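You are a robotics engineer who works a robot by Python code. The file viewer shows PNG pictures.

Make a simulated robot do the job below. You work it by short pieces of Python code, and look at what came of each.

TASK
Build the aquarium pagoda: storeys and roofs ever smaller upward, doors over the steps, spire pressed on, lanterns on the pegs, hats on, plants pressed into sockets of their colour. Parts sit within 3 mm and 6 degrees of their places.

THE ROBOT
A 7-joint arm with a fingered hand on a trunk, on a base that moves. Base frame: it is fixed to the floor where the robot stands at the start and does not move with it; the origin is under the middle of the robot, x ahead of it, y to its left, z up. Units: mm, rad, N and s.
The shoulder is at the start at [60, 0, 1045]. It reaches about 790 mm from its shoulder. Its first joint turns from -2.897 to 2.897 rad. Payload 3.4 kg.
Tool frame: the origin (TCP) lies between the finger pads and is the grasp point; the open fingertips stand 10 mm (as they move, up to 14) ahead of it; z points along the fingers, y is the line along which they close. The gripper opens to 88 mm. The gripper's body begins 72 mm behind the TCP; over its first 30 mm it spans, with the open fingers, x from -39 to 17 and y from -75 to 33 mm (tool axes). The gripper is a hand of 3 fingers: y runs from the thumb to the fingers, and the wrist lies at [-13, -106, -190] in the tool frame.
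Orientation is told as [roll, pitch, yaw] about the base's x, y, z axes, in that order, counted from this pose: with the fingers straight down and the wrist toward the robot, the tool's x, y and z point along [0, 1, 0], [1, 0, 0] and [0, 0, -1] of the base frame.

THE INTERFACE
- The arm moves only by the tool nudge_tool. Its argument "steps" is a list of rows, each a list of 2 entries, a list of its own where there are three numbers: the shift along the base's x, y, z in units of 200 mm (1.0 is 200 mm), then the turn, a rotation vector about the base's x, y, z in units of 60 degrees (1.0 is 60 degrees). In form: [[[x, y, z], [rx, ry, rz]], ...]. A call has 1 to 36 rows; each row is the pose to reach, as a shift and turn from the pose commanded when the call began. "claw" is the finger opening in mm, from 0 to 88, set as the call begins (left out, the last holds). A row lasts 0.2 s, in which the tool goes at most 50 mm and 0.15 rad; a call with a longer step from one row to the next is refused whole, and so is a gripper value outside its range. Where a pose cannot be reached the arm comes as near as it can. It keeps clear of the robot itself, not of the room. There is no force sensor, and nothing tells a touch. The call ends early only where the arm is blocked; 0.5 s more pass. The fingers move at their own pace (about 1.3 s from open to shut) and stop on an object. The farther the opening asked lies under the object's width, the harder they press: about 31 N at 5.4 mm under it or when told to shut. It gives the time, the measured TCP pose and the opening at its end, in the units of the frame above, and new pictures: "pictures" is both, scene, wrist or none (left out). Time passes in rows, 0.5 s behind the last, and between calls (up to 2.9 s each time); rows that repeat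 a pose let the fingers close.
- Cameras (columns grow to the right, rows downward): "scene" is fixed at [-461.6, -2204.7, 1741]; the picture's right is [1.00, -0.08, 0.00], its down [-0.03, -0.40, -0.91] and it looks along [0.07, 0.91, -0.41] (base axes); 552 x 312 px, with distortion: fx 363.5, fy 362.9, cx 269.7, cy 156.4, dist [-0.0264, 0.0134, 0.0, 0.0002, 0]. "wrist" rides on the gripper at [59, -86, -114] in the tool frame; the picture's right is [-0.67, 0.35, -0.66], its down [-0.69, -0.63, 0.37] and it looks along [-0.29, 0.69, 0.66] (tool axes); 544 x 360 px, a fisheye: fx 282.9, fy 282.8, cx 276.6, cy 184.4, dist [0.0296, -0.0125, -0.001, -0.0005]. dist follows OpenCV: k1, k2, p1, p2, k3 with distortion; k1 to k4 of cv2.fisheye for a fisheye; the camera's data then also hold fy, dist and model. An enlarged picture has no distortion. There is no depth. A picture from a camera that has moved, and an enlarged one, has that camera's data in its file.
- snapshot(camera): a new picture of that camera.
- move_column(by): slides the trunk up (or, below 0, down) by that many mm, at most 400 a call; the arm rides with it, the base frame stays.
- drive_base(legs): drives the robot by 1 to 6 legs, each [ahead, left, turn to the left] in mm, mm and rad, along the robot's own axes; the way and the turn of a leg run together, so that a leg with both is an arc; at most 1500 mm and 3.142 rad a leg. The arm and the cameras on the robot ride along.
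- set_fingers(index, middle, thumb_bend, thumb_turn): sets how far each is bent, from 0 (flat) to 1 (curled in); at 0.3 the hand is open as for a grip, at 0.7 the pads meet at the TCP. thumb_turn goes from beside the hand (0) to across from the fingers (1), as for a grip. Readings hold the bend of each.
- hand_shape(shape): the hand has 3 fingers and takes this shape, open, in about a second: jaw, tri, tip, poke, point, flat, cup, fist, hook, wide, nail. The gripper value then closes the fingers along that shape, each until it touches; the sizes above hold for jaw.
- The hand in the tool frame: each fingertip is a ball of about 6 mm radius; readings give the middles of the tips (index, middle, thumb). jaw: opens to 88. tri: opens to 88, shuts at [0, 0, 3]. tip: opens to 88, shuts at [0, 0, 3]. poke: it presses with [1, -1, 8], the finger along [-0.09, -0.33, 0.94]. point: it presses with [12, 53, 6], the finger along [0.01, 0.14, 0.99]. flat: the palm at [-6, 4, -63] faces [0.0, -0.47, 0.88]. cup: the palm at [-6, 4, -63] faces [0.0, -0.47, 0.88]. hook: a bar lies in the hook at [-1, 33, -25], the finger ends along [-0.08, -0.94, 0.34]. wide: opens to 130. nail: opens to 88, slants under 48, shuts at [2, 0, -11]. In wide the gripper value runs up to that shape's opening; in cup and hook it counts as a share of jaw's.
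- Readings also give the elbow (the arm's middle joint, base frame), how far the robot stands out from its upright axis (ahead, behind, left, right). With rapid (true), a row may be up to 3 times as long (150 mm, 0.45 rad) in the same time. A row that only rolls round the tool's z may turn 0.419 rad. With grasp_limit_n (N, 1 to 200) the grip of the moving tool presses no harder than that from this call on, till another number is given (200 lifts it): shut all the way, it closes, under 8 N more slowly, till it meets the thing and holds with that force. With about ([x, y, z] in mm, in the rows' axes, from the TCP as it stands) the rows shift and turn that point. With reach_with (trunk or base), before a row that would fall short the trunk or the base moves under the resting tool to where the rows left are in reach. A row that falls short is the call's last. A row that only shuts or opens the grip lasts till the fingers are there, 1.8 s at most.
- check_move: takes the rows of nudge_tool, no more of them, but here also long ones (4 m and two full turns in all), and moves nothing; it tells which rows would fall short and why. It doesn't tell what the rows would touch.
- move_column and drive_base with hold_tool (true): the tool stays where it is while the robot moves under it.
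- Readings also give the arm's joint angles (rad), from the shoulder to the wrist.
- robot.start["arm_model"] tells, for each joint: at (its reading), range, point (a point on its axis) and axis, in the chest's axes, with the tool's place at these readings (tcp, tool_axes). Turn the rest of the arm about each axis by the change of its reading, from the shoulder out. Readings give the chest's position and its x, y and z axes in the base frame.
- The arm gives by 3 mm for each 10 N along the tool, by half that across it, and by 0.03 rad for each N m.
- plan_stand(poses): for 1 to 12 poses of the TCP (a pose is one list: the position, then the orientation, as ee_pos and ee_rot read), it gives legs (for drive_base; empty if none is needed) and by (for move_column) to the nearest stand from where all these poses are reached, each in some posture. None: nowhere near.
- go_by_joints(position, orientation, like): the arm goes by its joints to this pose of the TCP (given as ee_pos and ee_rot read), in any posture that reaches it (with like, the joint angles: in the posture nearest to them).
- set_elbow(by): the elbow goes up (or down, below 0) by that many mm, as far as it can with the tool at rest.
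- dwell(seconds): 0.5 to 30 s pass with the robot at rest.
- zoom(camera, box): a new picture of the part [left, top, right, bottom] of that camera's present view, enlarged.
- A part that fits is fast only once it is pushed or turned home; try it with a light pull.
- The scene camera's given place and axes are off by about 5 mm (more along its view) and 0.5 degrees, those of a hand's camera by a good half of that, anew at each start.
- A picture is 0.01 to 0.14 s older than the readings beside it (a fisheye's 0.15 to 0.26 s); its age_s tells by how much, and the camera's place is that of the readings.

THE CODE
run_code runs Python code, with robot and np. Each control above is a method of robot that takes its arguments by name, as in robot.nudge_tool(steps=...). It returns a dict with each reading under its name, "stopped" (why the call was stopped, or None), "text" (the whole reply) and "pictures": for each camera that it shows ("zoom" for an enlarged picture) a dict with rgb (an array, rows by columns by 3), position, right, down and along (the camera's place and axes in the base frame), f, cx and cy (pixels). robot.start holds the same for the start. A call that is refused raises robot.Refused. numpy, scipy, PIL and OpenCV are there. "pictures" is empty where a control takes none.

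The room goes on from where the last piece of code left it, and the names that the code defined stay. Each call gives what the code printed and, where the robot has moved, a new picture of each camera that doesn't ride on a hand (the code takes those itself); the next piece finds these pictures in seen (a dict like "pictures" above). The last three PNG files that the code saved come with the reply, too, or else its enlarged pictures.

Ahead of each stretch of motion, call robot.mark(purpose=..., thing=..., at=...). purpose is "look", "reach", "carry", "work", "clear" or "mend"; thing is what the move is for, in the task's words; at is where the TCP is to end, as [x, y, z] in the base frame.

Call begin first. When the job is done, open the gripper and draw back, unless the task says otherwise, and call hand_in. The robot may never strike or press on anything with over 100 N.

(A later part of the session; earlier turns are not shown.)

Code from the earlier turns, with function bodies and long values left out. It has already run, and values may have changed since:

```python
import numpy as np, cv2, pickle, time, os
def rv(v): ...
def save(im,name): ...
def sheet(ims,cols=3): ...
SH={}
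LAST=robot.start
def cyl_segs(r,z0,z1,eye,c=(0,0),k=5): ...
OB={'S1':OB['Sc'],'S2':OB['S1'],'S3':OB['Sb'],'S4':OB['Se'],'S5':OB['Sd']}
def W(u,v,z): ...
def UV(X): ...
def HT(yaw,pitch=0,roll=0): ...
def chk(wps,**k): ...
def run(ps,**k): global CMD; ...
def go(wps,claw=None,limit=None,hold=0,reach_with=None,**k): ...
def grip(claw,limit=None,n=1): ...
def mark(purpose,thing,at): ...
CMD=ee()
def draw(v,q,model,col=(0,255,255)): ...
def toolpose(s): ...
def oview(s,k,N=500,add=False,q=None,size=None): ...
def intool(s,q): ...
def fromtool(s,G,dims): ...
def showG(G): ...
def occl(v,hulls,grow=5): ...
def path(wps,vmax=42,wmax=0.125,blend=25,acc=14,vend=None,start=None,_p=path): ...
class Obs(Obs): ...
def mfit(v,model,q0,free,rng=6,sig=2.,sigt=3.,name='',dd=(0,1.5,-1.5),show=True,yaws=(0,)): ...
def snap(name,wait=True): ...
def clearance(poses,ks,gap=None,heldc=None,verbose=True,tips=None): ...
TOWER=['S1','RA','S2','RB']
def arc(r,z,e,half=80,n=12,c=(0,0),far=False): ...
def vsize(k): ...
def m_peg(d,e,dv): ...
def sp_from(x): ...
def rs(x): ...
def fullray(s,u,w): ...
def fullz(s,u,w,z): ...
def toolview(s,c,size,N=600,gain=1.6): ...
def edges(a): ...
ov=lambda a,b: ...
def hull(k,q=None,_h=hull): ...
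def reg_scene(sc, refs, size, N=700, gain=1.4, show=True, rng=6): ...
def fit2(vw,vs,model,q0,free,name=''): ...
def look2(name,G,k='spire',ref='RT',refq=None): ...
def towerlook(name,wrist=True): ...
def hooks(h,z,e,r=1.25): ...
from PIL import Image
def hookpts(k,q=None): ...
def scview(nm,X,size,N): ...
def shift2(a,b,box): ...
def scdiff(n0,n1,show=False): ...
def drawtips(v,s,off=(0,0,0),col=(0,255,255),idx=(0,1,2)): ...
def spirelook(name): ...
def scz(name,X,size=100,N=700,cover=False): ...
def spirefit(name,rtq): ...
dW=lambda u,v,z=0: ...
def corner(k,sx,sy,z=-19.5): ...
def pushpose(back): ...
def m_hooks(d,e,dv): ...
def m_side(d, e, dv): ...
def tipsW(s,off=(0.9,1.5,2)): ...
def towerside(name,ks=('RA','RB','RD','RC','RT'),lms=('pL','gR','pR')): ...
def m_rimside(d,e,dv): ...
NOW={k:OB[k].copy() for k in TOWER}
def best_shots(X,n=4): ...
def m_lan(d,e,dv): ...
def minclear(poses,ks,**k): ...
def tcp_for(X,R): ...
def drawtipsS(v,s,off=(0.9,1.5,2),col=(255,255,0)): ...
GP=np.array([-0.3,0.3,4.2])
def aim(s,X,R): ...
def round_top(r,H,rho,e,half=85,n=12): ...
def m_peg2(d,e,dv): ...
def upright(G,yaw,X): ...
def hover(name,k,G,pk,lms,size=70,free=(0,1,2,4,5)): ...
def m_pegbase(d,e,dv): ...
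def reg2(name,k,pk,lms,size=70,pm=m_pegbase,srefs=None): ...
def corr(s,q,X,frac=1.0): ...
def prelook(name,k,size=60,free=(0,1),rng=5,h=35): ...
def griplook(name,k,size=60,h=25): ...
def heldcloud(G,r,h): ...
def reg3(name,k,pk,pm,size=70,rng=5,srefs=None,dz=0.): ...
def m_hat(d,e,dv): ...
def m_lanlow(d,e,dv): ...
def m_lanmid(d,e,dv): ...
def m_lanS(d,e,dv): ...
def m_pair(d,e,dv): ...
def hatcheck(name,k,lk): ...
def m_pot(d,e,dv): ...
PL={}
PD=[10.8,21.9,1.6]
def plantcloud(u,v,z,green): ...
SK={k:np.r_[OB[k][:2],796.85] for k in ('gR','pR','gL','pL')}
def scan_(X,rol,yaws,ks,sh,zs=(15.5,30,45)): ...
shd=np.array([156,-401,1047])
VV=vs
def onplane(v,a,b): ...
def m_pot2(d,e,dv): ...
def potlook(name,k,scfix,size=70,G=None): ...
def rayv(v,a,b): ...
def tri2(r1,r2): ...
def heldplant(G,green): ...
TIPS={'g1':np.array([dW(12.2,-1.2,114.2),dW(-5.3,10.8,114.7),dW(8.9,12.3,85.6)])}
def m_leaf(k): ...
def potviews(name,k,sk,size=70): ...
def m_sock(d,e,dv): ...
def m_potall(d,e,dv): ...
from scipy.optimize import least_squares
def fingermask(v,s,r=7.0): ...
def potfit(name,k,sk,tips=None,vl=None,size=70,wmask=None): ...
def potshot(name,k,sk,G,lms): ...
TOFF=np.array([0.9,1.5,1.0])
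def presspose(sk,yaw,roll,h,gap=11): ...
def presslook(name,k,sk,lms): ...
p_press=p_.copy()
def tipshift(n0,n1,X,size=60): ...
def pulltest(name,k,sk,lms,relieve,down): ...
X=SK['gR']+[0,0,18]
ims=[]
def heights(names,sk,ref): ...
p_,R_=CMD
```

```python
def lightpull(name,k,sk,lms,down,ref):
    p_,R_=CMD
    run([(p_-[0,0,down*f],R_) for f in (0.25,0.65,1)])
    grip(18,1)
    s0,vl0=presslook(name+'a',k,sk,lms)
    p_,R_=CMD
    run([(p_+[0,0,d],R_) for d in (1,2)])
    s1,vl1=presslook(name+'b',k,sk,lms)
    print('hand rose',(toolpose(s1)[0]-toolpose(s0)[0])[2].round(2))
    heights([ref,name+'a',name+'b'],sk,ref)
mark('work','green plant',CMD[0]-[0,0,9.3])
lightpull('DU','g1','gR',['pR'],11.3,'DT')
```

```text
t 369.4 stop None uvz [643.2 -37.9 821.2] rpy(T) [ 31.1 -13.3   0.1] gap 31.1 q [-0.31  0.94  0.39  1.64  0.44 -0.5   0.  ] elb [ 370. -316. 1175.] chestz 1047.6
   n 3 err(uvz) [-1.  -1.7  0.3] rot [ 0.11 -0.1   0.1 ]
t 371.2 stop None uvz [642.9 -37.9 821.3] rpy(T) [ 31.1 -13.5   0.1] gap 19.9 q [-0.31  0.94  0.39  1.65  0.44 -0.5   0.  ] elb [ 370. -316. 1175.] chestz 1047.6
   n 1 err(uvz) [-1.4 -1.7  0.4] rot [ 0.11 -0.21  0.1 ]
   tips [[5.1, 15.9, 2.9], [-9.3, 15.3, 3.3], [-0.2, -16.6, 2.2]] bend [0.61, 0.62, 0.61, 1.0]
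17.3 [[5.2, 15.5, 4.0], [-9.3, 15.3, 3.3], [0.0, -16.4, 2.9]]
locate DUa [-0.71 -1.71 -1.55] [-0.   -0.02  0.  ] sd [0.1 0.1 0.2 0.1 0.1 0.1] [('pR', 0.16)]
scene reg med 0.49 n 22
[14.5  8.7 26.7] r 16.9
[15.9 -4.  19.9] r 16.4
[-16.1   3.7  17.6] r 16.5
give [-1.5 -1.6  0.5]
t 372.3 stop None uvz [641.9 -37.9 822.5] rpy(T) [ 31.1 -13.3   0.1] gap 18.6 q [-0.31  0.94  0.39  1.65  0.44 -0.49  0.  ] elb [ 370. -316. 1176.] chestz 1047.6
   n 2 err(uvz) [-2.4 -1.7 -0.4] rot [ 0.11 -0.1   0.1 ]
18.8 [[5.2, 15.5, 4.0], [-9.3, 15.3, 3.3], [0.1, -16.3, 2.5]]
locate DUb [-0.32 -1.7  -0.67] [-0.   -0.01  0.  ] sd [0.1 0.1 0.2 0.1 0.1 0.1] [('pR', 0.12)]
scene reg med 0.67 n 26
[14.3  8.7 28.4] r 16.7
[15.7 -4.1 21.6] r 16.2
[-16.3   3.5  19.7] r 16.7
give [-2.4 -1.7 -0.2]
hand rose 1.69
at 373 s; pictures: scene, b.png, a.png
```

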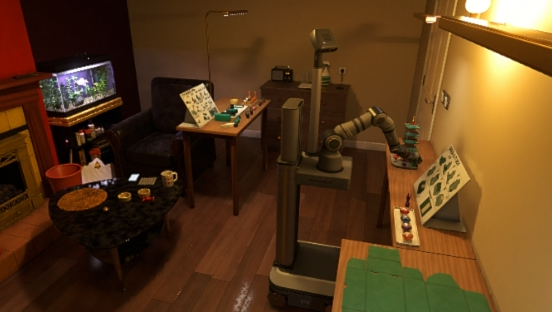

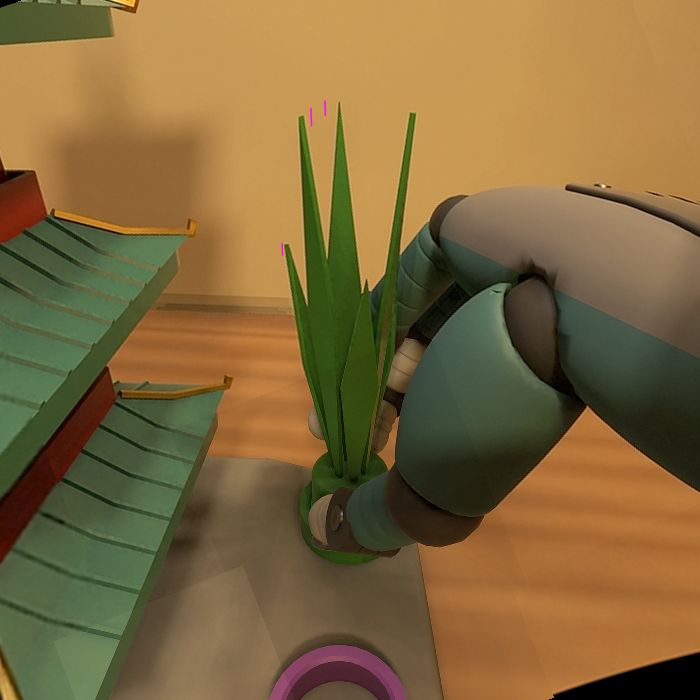

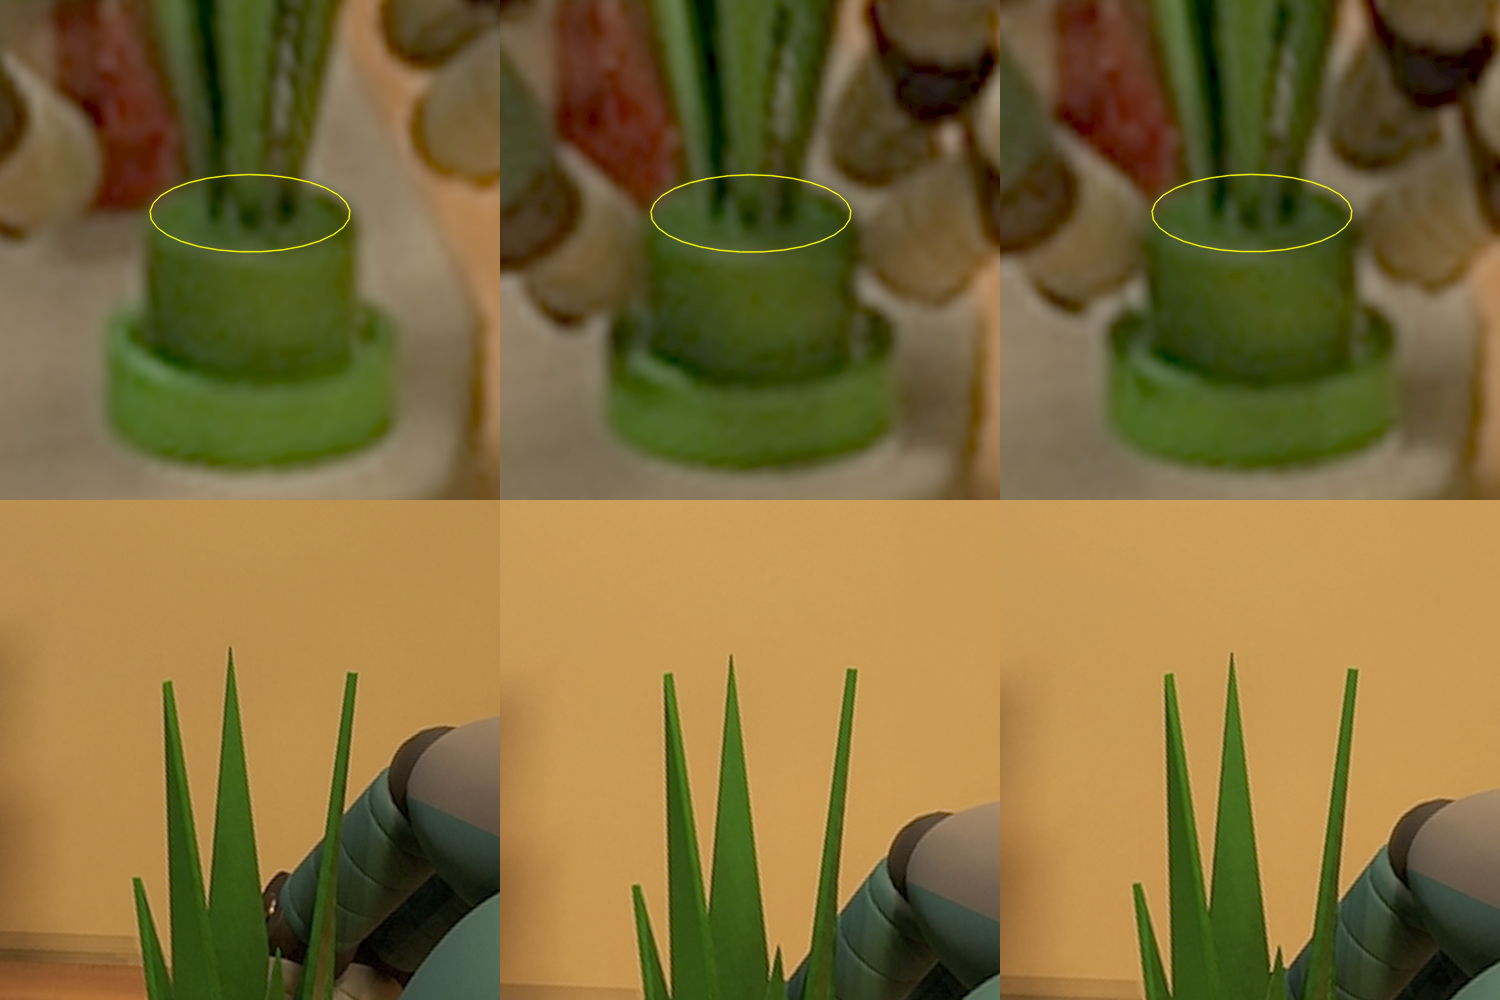

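```python
RP=HT(0,0,32); XP=OB['p1'][:3]+dW(0.8,0.8,16.0); pgr=tcp_for(XP,RP)
p_,R_=CMD
wps=[(p_+dW(-3,-42,28),R_),(W(605,-280,915),HT(0,4,32)),(W(572,-490,925),RP),(W(570,-562,895),RP),(pgr-RP[:,2]*62,RP),(pgr-RP[:,2]*26,RP)]
ps=path(wps,blend=25); print(len(ps),[round(np.linalg.norm(UV(p+R@[-13,-106,-190])-shd)) for p,R in ps])
clearance(ps,TOWER+['board','in_gR','p1','p2','l1','eggs','tray'],gap=36)
chk(wps+[(pgr,RP)])
```

```text
19 [435, 419, 396, 375, 358, 345, 336, 332, 330, 333, 341, 353, 369, 388, 407, 406, 402, 399, 399]
clear: {'in_gR': (7.7, 'finger', 0), 'p1': (12.3, 'finger', 18), 'tray': (24.3, 'finger', 18), 'table': (28.4, 'finger', 18), 'RA': (32.3, 'finger', 0), 'board': (34.2, 'finger', 18), 'p2': (39.5, 'finger', 4)}
19 rows: every row is in reach
fingertips at the last pose, as now bent (base frame): [[379.0, -679.0, 799.0], [374.0, -691.0, 791.0], [348.0, -673.0, 798.0]]
at 373 s; pictures: scene
```

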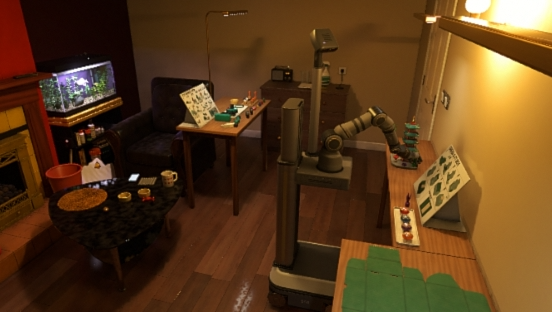

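```python
mark('clear','green plant',wps[0][0])
grip(37,10)
mark('reach','purple plant',pgr)
go(wps,blend=25,acc=9)
s,q=prelook('DV','p1',size=70,h=30,rng=6)
s.add(q[:3]+[0,0,55],120); vA=s.view(q[:3]+[0,0,45],130,700,gain=1.4); vB=SH['DB'].view(PL['p1'][:3]+[0,0,45],130,700,gain=1.4); save(sheet([vA,vB]),'b.png')
```

```text
t 373.7 stop None uvz [642.9 -38.5 824. ] rpy(T) [ 31.1 -13.5   0.1] gap 36.6 q [-0.31  0.93  0.39  1.65  0.44 -0.49  0.  ] elb [ 370. -316. 1176.] chestz 1047.6
   n 1 err(uvz) [-1.3 -2.3  1.1] rot [ 0.11 -0.21  0.1 ]
   tips [[5.4, 25.0, 2.9], [-9.4, 23.3, 3.4], [-0.1, -24.9, 1.5]] bend [0.53, 0.53, 0.54, 1.0]
t 378.8 stop None uvz [ 569.1 -534.5  821.6] rpy(T) [32.3  0.1  0. ] gap 36.7 q [ 1.61  1.27  1.16  1.86 -0.55  0.46 -0.29] elb [ 182. -653. 1112.] chestz 1047.7
   n 20 err(uvz) [-1.1 -2.2  0.4] rot [0.26 0.06 0.02]
DV:p1 uvz [ 570.39 -518.04  779.4 ] yawT 19.50 [0. 0.]  inl 15/28 med 0.20
scene reg med 0.38 n 23
tool-cmd [-2.65 -1.42  1.65]
at 379 s; pictures: scene, a.png, b.png
```

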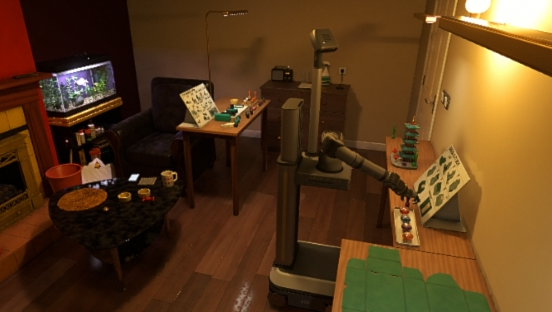

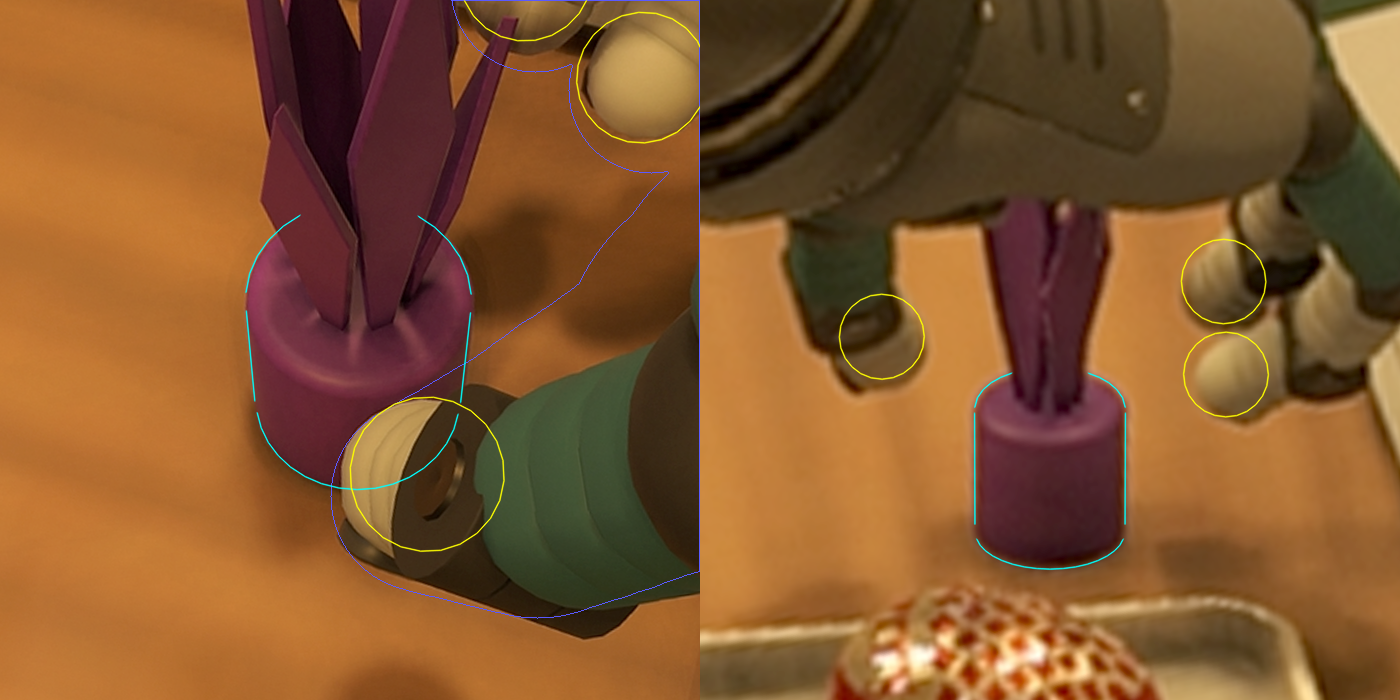

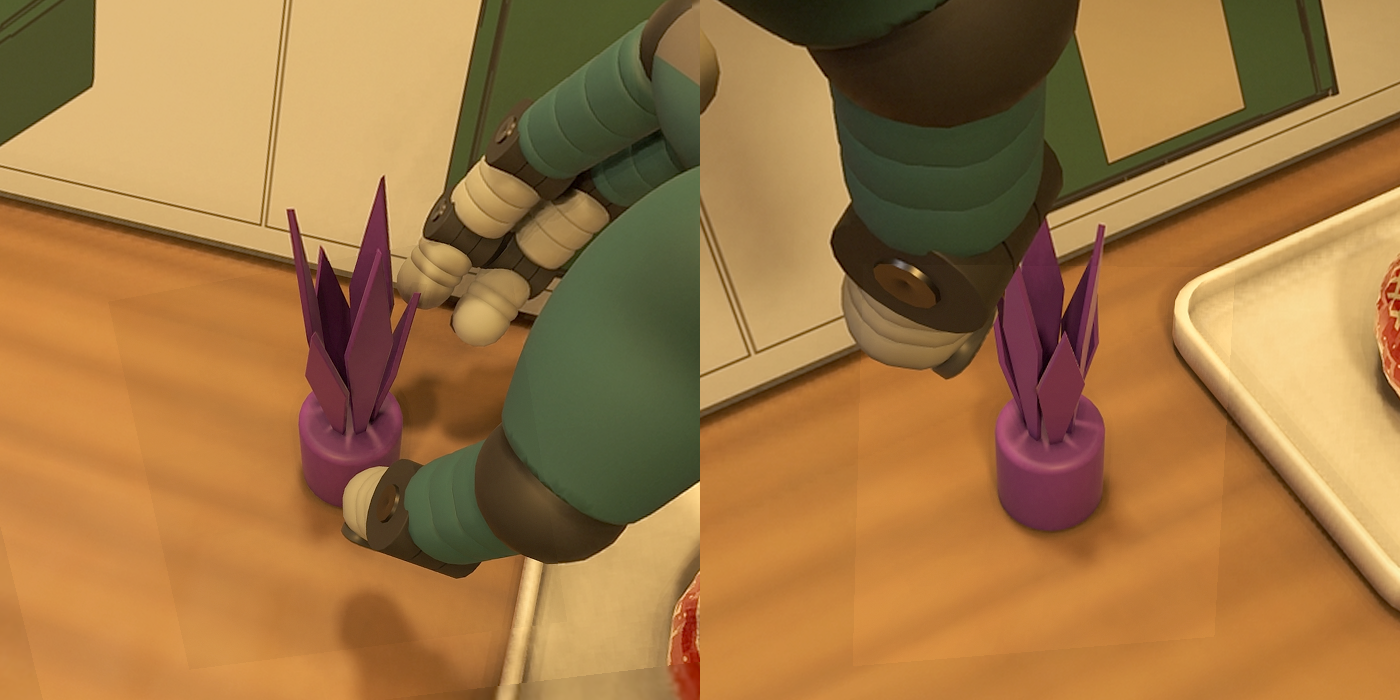

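```python
OB['p1']=q.copy()
sc=SH['S_M']; sc.fix=SH['S_DV'].fix
old=VV[1]; X0=old.onz(367,325,779.4)
vB=sc.view(q[:3]+[0,0,45],130,700,gain=1.4); draw(vB,q,m_pot); save(sheet([vA,vB]),'b.png')
XP=q[:3]+[0,0,16.3]; pl=aim(s,XP,RP); print(UV(pl-CMD[0]))
mark('reach','purple plant',pl)
go([(pl-RP[:,2]*10,RP),(pl,RP)],vmax=9,acc=5,blend=4)
s_pre=s; q_pre=q.copy()
s=snap('DW'); v=oview(s,'p1',700,add=True,size=70); occl(v,[]); q=mfit(v,m_pot,OB['p1'].copy(),[0,1],rng=3,name='p1')
for t in tipsW(s,TOFF): print(UV(t-q[:3]).round(1))
tp,tR=toolpose(s); g=tR.T@(q[:3]+[0,0,16.3]-tp); print('pot axis at grip height in tool',g.round(2))
if np.abs(g-GP).max()<2:
    OB['p1']=q.copy(); grip(17,10)
    s,vw,vs_=potlook('DX','p1',SH['S_DV'].fix)
    q=fit2(vw,vs_,m_pot,OB['p1'].copy(),[0,1,2,4,5],'p1'); GPL=intool(s,q); showG(GPL); save(sheet([vw,vs_]),'a.png')
```

```text
[  2.53  13.76 -23.4 ]
t 380.7 stop None uvz [ 569.9 -521.   797.1] rpy(T) [32.3  0.1  0. ] gap 36.7 q [ 1.56  1.3   1.1   1.87 -0.57  0.39 -0.29] elb [ 192. -656. 1101.] chestz 1047.7
   n 5 err(uvz) [-2.8 -2.5 -0.7] rot [0.26 0.06 0.02]
p1 uvz [ 571.43 -518.2   779.4 ] yawT 19.50 [0. 0.]  inl 14/17 med 0.15
[26.   5.4 19.2]
[24.3 -6.8 10.9]
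[-23.9   0.1  17.4]
pot axis at grip height in tool [0.17 0.48 3.44]
t 382.8 stop None uvz [ 569.9 -521.3  797.1] rpy(T) [32.3  0.1  0. ] gap 16.2 q [ 1.56  1.3   1.1   1.87 -0.57  0.39 -0.29] elb [ 192. -656. 1101.] chestz 1047.7
   n 1 err(uvz) [-2.8 -2.7 -0.7] rot [0.26 0.06 0.02]
   tips [[5.3, 13.2, 3.9], [-8.2, 13.0, 2.6], [0.2, -14.7, 2.0]] bend [0.63, 0.64, 0.61, 1.0]
18.2 [[5.0, 12.9, 3.0], [-8.2, 13.0, 2.6], [-0.3, -17.2, 1.9]]
p1 uvz [ 570.61 -518.35  780.41] tilt [0.71 0.66] [('14/16', 0.17), ('16/40', 0.41)]
in tool [-8.01 -0.39 16.36] rot [ 22.6  -29.46  12.49]
at 383 s; pictures: scene, b.png, a.png
```

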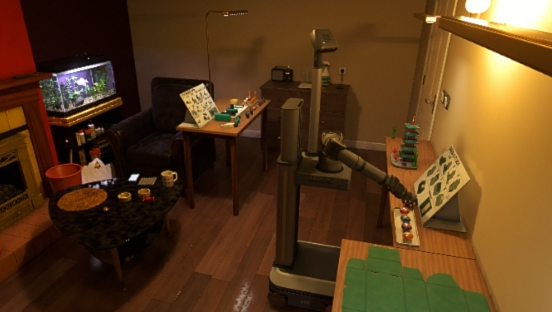

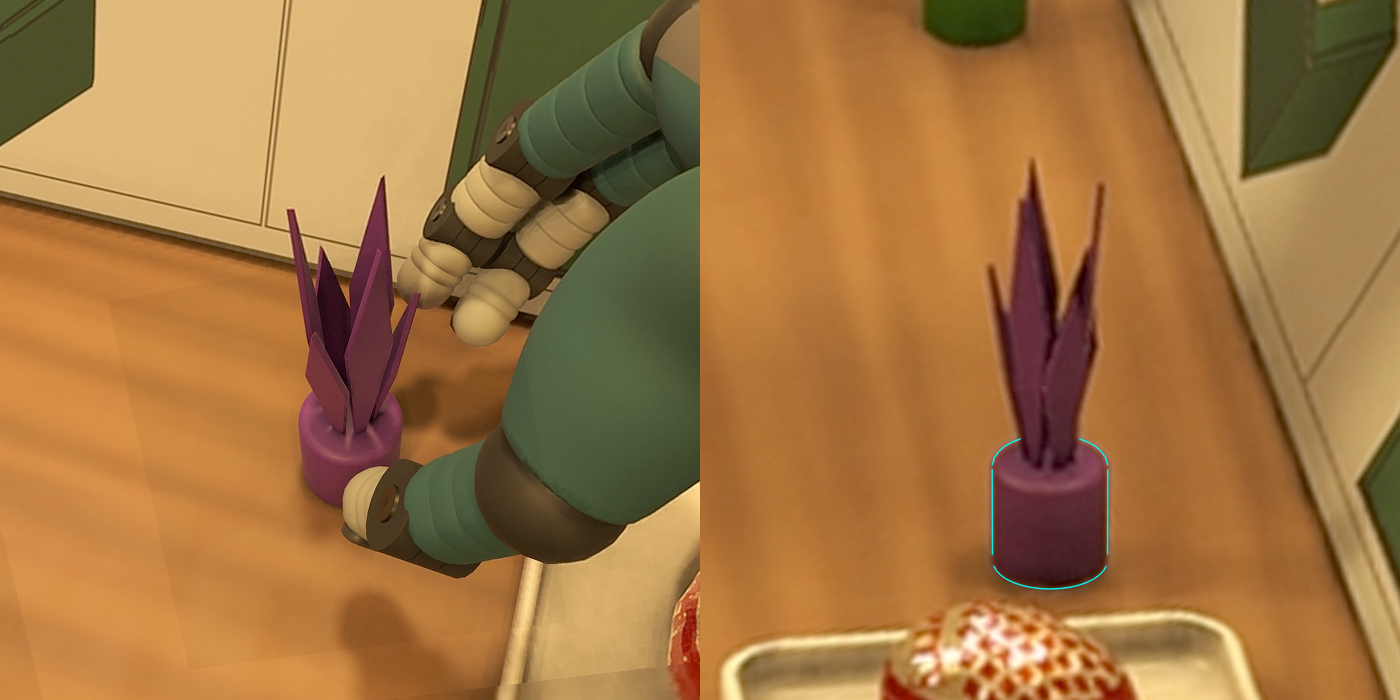

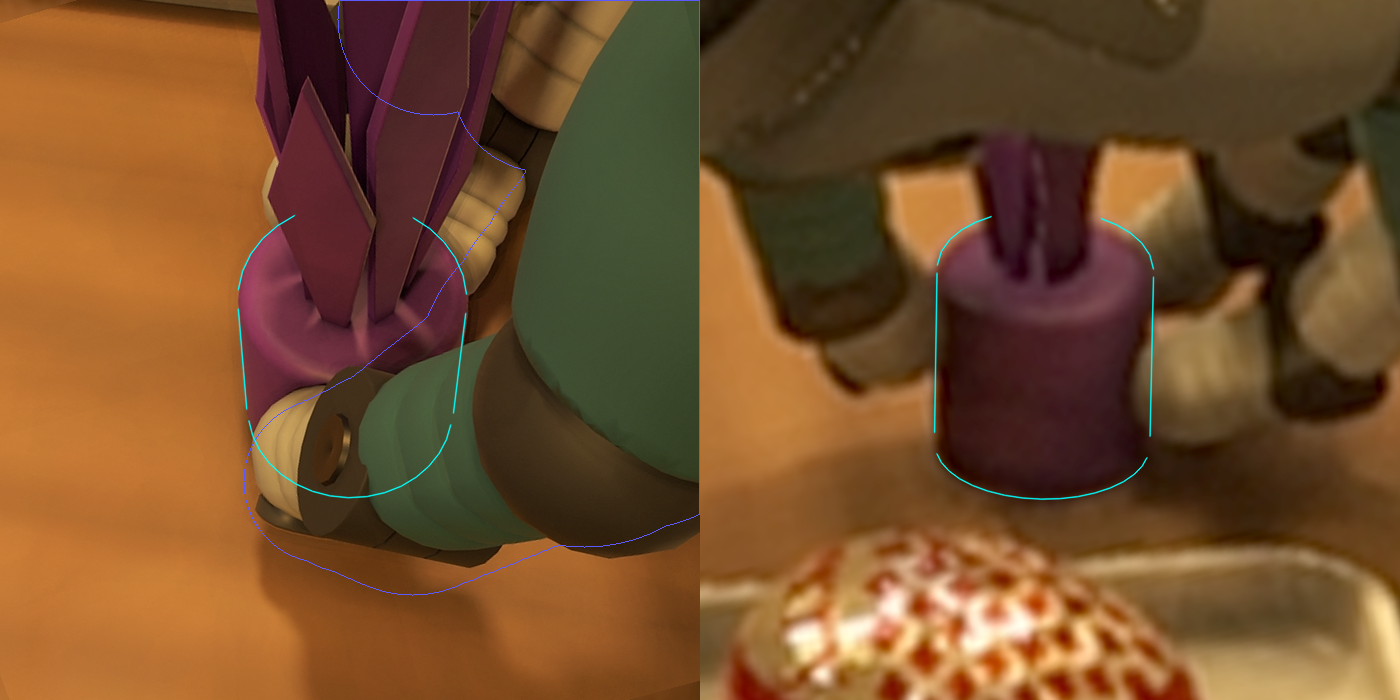

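```python
def matchtips(vA,As,vB,Bs,X0,dB=np.zeros(3)):
    for a in As:
        for b in Bs:
            o,d=rayv(vB,*b); X,e=tri2(rayv(vA,*a),(o+dB,d)); Y=UV(X-X0)
            if e<2 and np.hypot(Y[0],Y[1])<20: print(a,b,Y.round(1),round(e,2))
matchtips(vA,((291,210),(384,177),(321,246),(379,250),(313,333)),vB,((332,158),(402,184),(290,265),(323,200),(392,248)),q_pre[:3])
OB['p1']=q.copy()
COR=dW(2.0,2.3,-0.3)
for yw in (-35,-30,-25,-20,-15):
    ph,Rh=upright(GPL,yw,SK['pR']+[0,0,15]); pp,Rp,pit=presspose('pR',yw,31,30)
    print(yw,minclear([(ph-[0,0,11],Rh),(ph,Rh)],TOWER+['l1','in_gR'],gap=30),minclear([(pp,Rp),(pp-[0,0,11],Rp)],TOWER+['l1','in_gR'],gap=30))
```

```text
(291, 210) (332, 158) [-2.   8.7 80.5] 0.41
(384, 177) (402, 184) [ 9.3 -2.8 80.2] 0.12
(321, 246) (323, 200) [-4.1  3.3 75.3] 1.02
(321, 246) (392, 248) [ 9.2  8.1 61.2] 0.29
(379, 250) (323, 200) [-5.9 -6.3 80. ] 0.11
(379, 250) (392, 248) [ 7.  -3.  66.7] 1.33
(313, 333) (290, 265) [-10.6   3.   62.1] 0.19
-35 (13.8, 'l1', 'finger') (8.1, 'l1', 'finger')
-30 (15.2, 'l1', 'finger') (10.0, 'l1', 'finger')
-25 (16.9, 'l1', 'finger') (11.7, 'l1', 'finger')
-20 (17.6, 'in_gR', 'finger') (13.6, 'l1', 'finger')
-15 (14.8, 'in_gR', 'finger') (15.5, 'l1', 'finger')
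at 383 s; pictures: none, as the robot has not moved
```

```python
TIPS['p1']=np.array([dW(-2,8.7,80.5),dW(9.3,-2.8,80.2),dW(-5.9,-6.3,80),dW(9.2,8.1,61.2)])
ph,Rh=upright(GPL,-18,SK['pR']+[0,0,15])
p_,R_=CMD
wps=[(p_+dW(0,6,30),R_),(W(572,-400,848),HT(-5,0,32)),(ph+dW(-6,-50,14)+COR,Rh),(ph+COR,Rh)]
ps=path(wps,blend=22); print(len(ps))
clearance([(p-COR,R) for p,R in ps],TOWER+['board','l1','p2','in_gR','eggs'],gap=17,heldc=heldplant(GPL,False))
chk(wps)
mark('carry','purple plant',ph-[0,0,11])
go(wps,blend=22,acc=8,vmax=40)
s,vl=potshot('DY','p1','pR',GPL,[])
vw,vs_=potviews('DY','p1','pR'); 
for v in (vw,vs_): draw(v,OB['p1'],m_potall); draw(v,OB['pR'],m_sock,(255,255,0))
save(sheet([vw,vs_]),'a.png')
r=robot.snapshot(camera='wrist'); Image.fromarray(r['pictures']['wrist']['rgb']).resize((1088,720)).save('c.png')
```

```text
16
clear: {'table': (13.0, 'held', 0), 'in_gR': (18.8, 'finger', 15), 'l1': (23.5, 'finger', 15), 'RA': (27.3, 'held', 15), 'RB': (28.8, 'held', 15), 'board': (34.8, 'finger', 0), 'RD': (41.9, 'held', 15)}
16 rows: every row is in reach
fingertips at the last pose, as now bent (base frame): [[553.0, -239.0, 830.0], [546.0, -248.0, 823.0], [527.0, -224.0, 828.0]]
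t 388.1 stop None uvz [586.4 -41.4 828.5] rpy(T) [ 31.7  -0.6 -18. ] gap 14.2 q [-0.34  0.83  0.52  1.78  1.11 -0.63 -0.24] elb [ 350. -315. 1201.] chestz 1047.3
   n 18 err(uvz) [-2.3 -1.  -1.2] rot [0.07 0.29 0.22]
14.2 [[5.3, 13.2, 4.5], [-8.2, 13.0, 2.6], [0.2, -17.9, 3.3]]
scene reg med 0.44 n 24
at 389 s; pictures: scene, b.png, a.png, c.png
```

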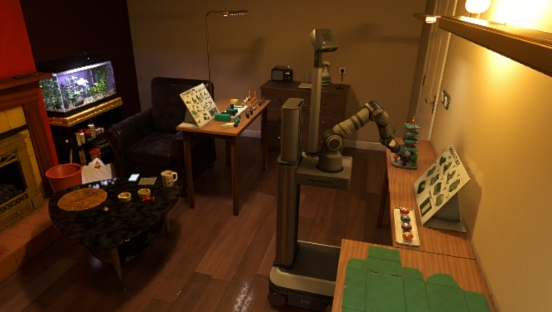

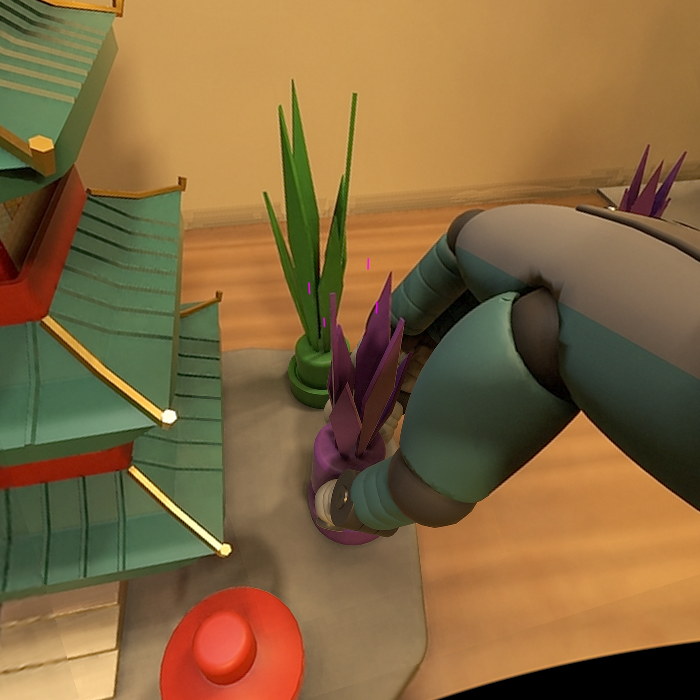

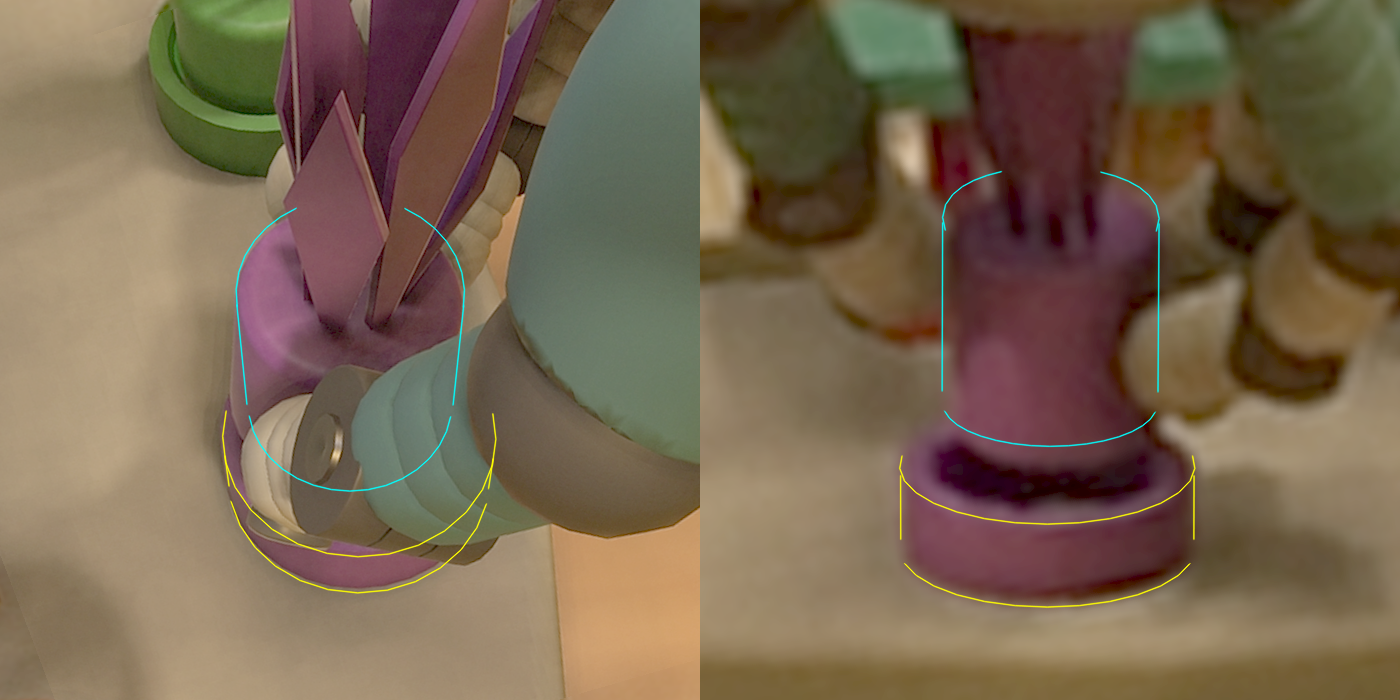

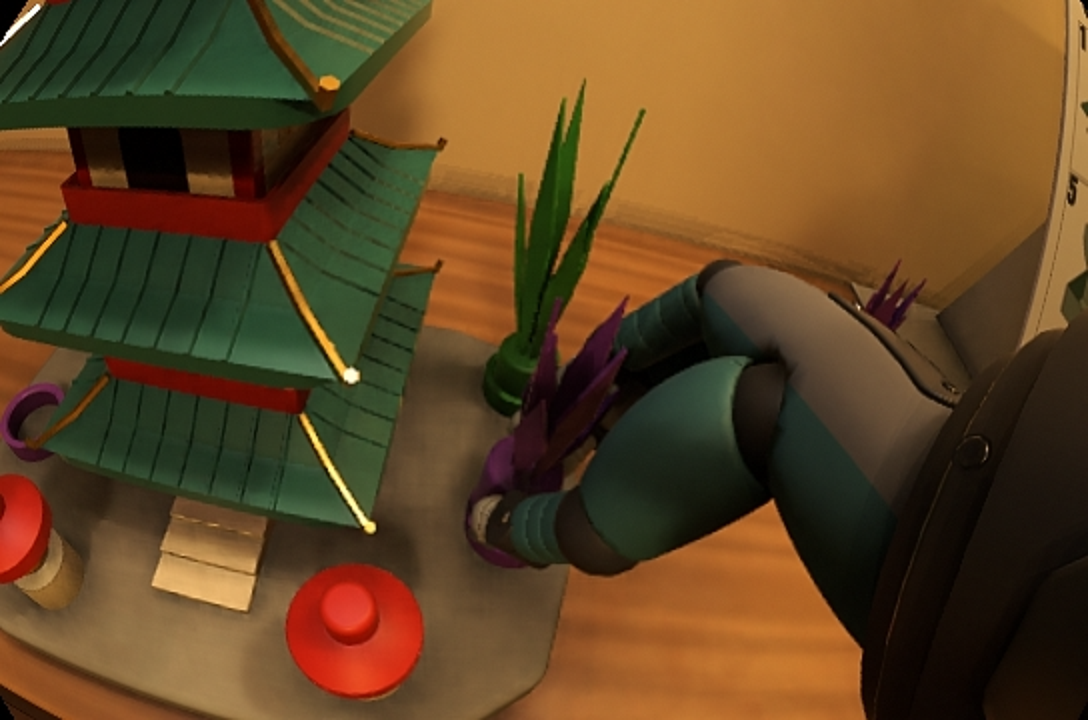

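```python
def m_sockfront(d,e,dv): return cyl_segs(14.7,-8,-1,e,k=4)+arc(14.7,-9,e,85,18)+arc(14.7,0,e,120,24)
def regw(s,items,G=None,k=None,sp=2.0,sr=0.1,show=True):
    """register a wrist shot on known parts: items = [(key, model, view size)]"""
    for win in (22,12,7,4):
        O=[];V=[]
        for key,model,size in items:
            if win==22: s.add(OB[key][:3],size)
            v=s.view(OB[key][:3],size,int(size*10),gain=1.8); v.mask=np.zeros(v.im.shape[:2],bool)
            if key[0]=='R': v=oview(s,key,800,size=size); occl(v,[])
            O.append(Obs(v,OB[key],model,win,minc=3.)); V.append(v)
        p,R=s.pose(); p0_,R0_=s.p0,s.R0
        def res(x):
            pose=(p+x[:3],rv(np.radians(x[3:]))@R)
            return np.concatenate([o.res(OB[key],pose) for o,(key,_,_) in zip(O,items)]+[x[:3]/sp*0.5,x[3:]/sr*0.5])
        o=least_squares(res,np.zeros(6),loss='cauchy',f_scale=max(1.,win/6)); s.fix=(p+o.x[:3],rv(np.radians(o.x[3:]))@R)
    print('regw shift',UV(s.pose()[0]-s.p0).round(2),[int((abs(o_.res(OB[key],s.fix))<1.2).sum()) for o_,(key,_,_) in zip(O,items)])
    if show:
        V=[]
        for key,model,size in items: v=s.view(OB[key][:3],size,500,gain=1.8); draw(v,OB[key],model); V.append(v)
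        save(sheet(V),'c.png')
    if G is not None: OB[k]=fromtool(s,G,PD)
OB['RA']=NOW['RA'].copy(); OB['RA'][:2]=W(610.4,48.7,0)[:2]
s=SH['DY']
regw(s,[('pR',m_sockfront,45),('gR',m_sockfront,45),('RA',m_rimside,140)],GPL,'p1')
vl=s.view(OB['p1'][:3]+[0,0,60],70,700,gain=1.8); m_leaf('p1')(vl,OB['p1']); save(sheet([vl]),'b.png')
```

```text
regw shift [ 0.49  0.82 -0.37] [24, 25, 35]
at 389 s; pictures: c.png, b.png
```

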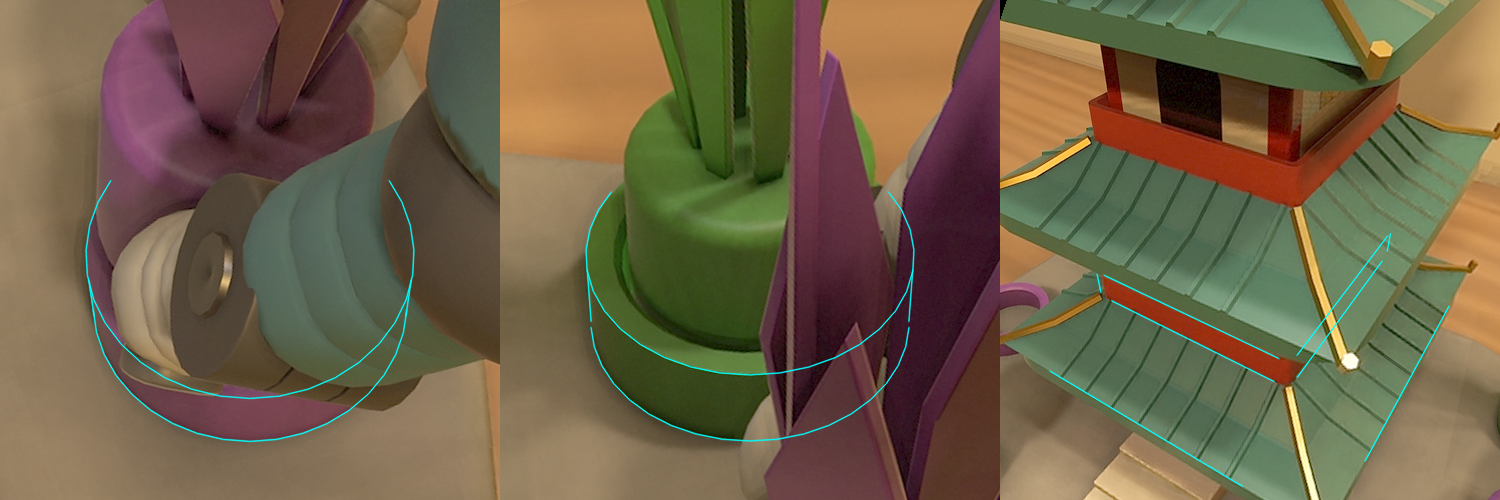

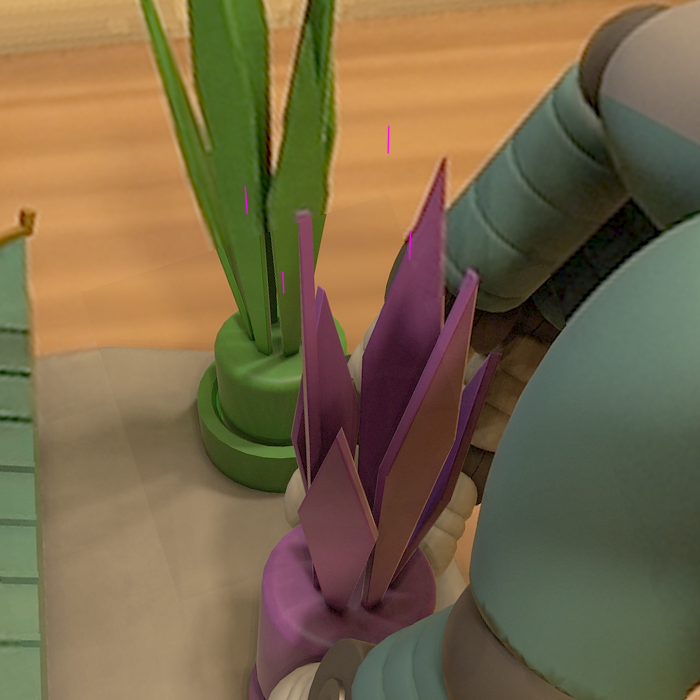

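```python
q,G2=potfit('DY','p1','pR',tips=[(303,211),(445,157),(471,270),(320,288)],vl=vl)
```

```text
DY from seat [ 1.74  2.54 12.63] lean deg (u,v) [-2.3 -4.7] inl [19, 25] tool-cmd [-1.61 -1.43  0.06]
 tip res [array([ 3.6, -0.2]), array([0.5, 0.4]), array([0.1, 0.7]), array([-2.2, -1.5])]
at 389 s; pictures: a.png
```

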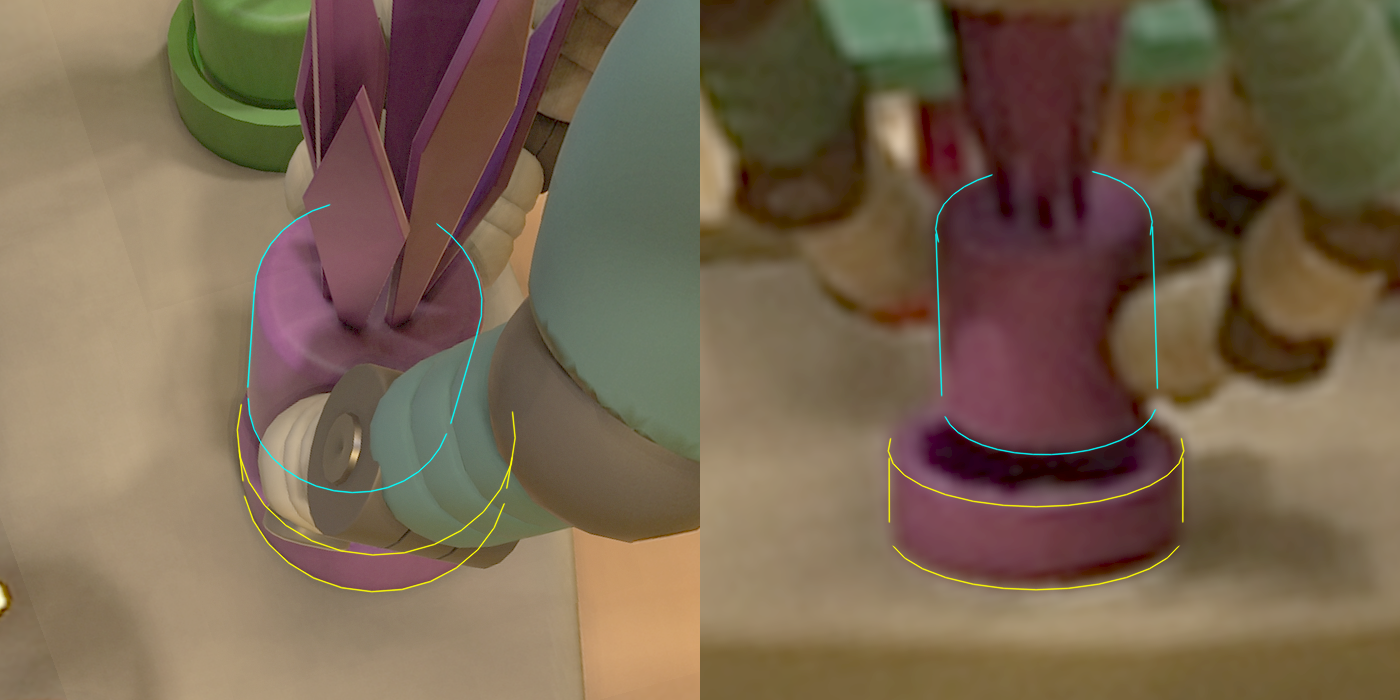

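```python
GPL=G2; s=SH['DY']
P=[corr(s,q,SK['pR']+dW(0,0,z),frac=f) for z,f in ((12.3,0.5),(11.3,1),(10,1),(8,1),(6,1))]
P[0]=((P[0][0]+CMD[0])/2,P[0][1])
print(minclear([(P[-1][0]-dW(1.6,1.4,2),P[-1][1])],TOWER+['l1','in_gR'],gap=28))
run(P)
s,vl=potshot('DZ','p1','pR',GPL,[])
regw(s,[('pR',m_sockfront,45),('gR',m_sockfront,45),('RA',m_rimside,140)],GPL,'p1',show=False)
vl=s.view(OB['p1'][:3]+[0,0,60],70,700,gain=1.8); m_leaf('p1')(vl,OB['p1']); save(sheet([vl]),'b.png')
vw,vs_=potviews('DZ','p1','pR')
for v in (vw,vs_): draw(v,OB['p1'],m_potall); draw(v,OB['pR'],m_sock,(255,255,0))
save(sheet([vw,vs_]),'a.png'); print(UV(OB['p1'][:3]-SK['pR']).round(2))
for t in tipsW(s,TOFF): print(UV(t-SK['pR']).round(1))
```

```text
(16.4, 'in_gR', 'finger')
t 389.9 stop None uvz [585.5 -42.3 822.8] rpy(T) [ 26.6   0.1 -18.2] gap 14.2 q [-0.37  0.84  0.5   1.72  1.3  -0.64 -0.45] elb [ 351. -305. 1200.] chestz 1047.3
   n 5 err(uvz) [-2.2 -0.9 -0.5] rot [0.04 0.18 0.  ]
14.2 [[5.3, 13.2, 4.5], [-8.2, 13.0, 2.6], [0.2, -17.9, 3.3]]
scene reg med 0.57 n 14
regw shift [0.68 0.45 0.27] [22, 34, 26]
[-0.56  0.02  6.27]
[14.9  1.3 24.6]
[ 10.6 -10.9  20.3]
[-16.3   6.2  23.4]
at 390 s; pictures: scene, b.png, a.png
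```

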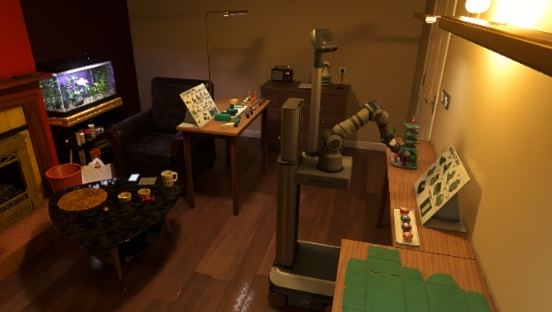

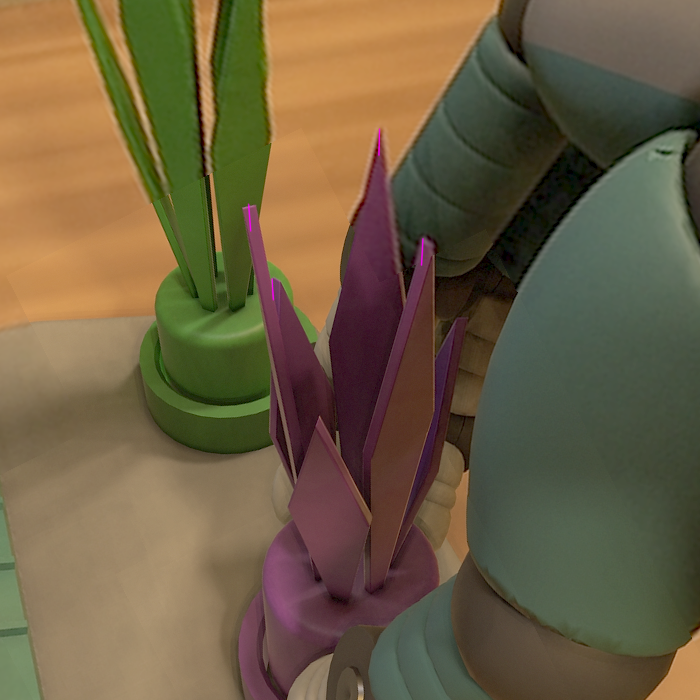

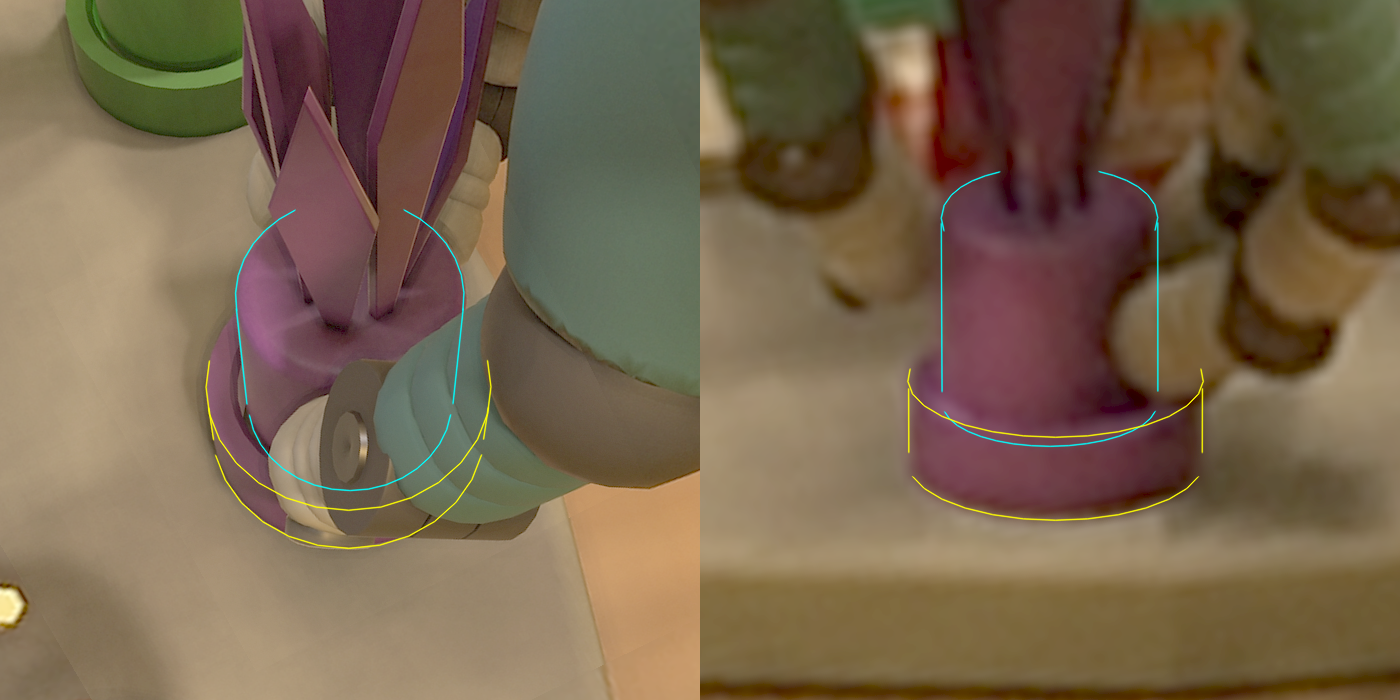

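```python
p_,R_=CMD; tp,tR=toolpose(s); DOFF=CMD[0]-tp
run([(p_+dW(0.3,0,-d),R_) for d in (2,4.2)])
pp,Rp,pit=presspose('pR',-16,29,22+1.3+5.5+2.0); print(pit,UV(pp+DOFF-CMD[0]),minclear([(pp,Rp),(pp-[0,0,12],Rp)],TOWER+['l1','in_gR'],gap=28))
mark('work','purple plant',pp-[0,0,3.5])
p_,R_=CMD
ps=path([(pp+DOFF,Rp)],vmax=7,wmax=0.07,acc=4)
run([(p_,R_),(p_,R_),(p_,R_)]+ps,claw=27.)
grip(11,10)
LM=[('pR',m_sockfront,45),('gR',m_sockfront,45),('RA',m_rimside,140)]
def presslook2(name,k,sk,LM):
    s=snap(name); s.holding=True; print(LAST['finger_gap'],LAST['fingertips'])
    regw(s,LM,show=False); OB[k][:3]=SK[sk]; OB[k][4:6]=0
    s.add(SK[sk]+[0,0,15],75); s.add(SK[sk]+[0,0,100 if k[0]=='g' else 70],70)
    scz(name,SK[sk]+[0,0,15],80); sc=SH['S_'+name]; reg_scene(sc,[(OB[sk],m_sock)],50,rng=3,show=False)
    OB[k][2]+=8; vw,vs_=potviews(name,k,sk); OB[k][2]-=8; drawtips(vw,s,TOFF,(255,255,0)); drawtipsS(vs_,s,TOFF); draw(vs_,OB[sk],m_sock); save(sheet([vw,vs_]),'b.png')
    for t in tipsW(s,TOFF): d=UV(t-SK[sk]); print(d.round(1),'r %.1f'%np.hypot(d[0],d[1]))
    print('give',UV(np.array(LAST['ee_pos'])-CMD[0]).round(1),'tool-cmd',UV(toolpose(s)[0]-CMD[0]).round(1)); return s
s=presslook2('EA','p1','pR',LM)
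```

```text
t 391.0 stop None uvz [585.2 -43.  820. ] rpy(T) [ 26.6  -0.1 -18.2] gap 14.3 q [-0.38  0.85  0.5   1.72  1.29 -0.64 -0.44] elb [ 350. -305. 1201.] chestz 1047.4
   n 2 err(uvz) [-2.8 -1.7  0.9] rot [0.   0.08 0.  ]
12.75 [-0.38  3.57 13.07] (15.3, 'l1', 'finger')
t 393.8 stop None uvz [585.6 -39.7 832. ] rpy(T) [ 29.  -12.7 -16. ] gap 26.8 q [-0.45  0.84  0.46  1.8   0.98 -0.82 -0.19] elb [ 345. -295. 1200.] chestz 1047.3
   n 8 err(uvz) [-2.  -1.9 -0.2] rot [0.02 0.09 0.03]
t 395.0 stop None uvz [585.3 -39.5 832. ] rpy(T) [ 29.  -12.5 -16. ] gap 11.5 q [-0.45  0.84  0.46  1.8   0.98 -0.82 -0.19] elb [ 345. -295. 1200.] chestz 1047.3
   n 1 err(uvz) [-2.4 -1.7 -0.2] rot [0.05 0.2  0.03]
   tips [[5.1, 8.2, 2.8], [-9.3, 9.9, 2.7], [0.1, -12.1, 2.1]] bend [0.7, 0.67, 0.64, 1.0]
10.5 [[5.8, 6.8, 1.3], [-9.3, 9.9, 2.7], [0.1, -12.1, 2.1]]
regw shift [ 1.31 -0.32 -0.8 ] [41, 28, 28]
[ 8.   6.6 38.2] r 10.4
[ 9.3 -6.8 30.6] r 11.5
[-10.2   7.1  30.7] r 12.4
give [-2.5 -1.7  0.2] tool-cmd [-2.  -1.2 -0.1]
at 395 s; pictures: scene, b.png
```

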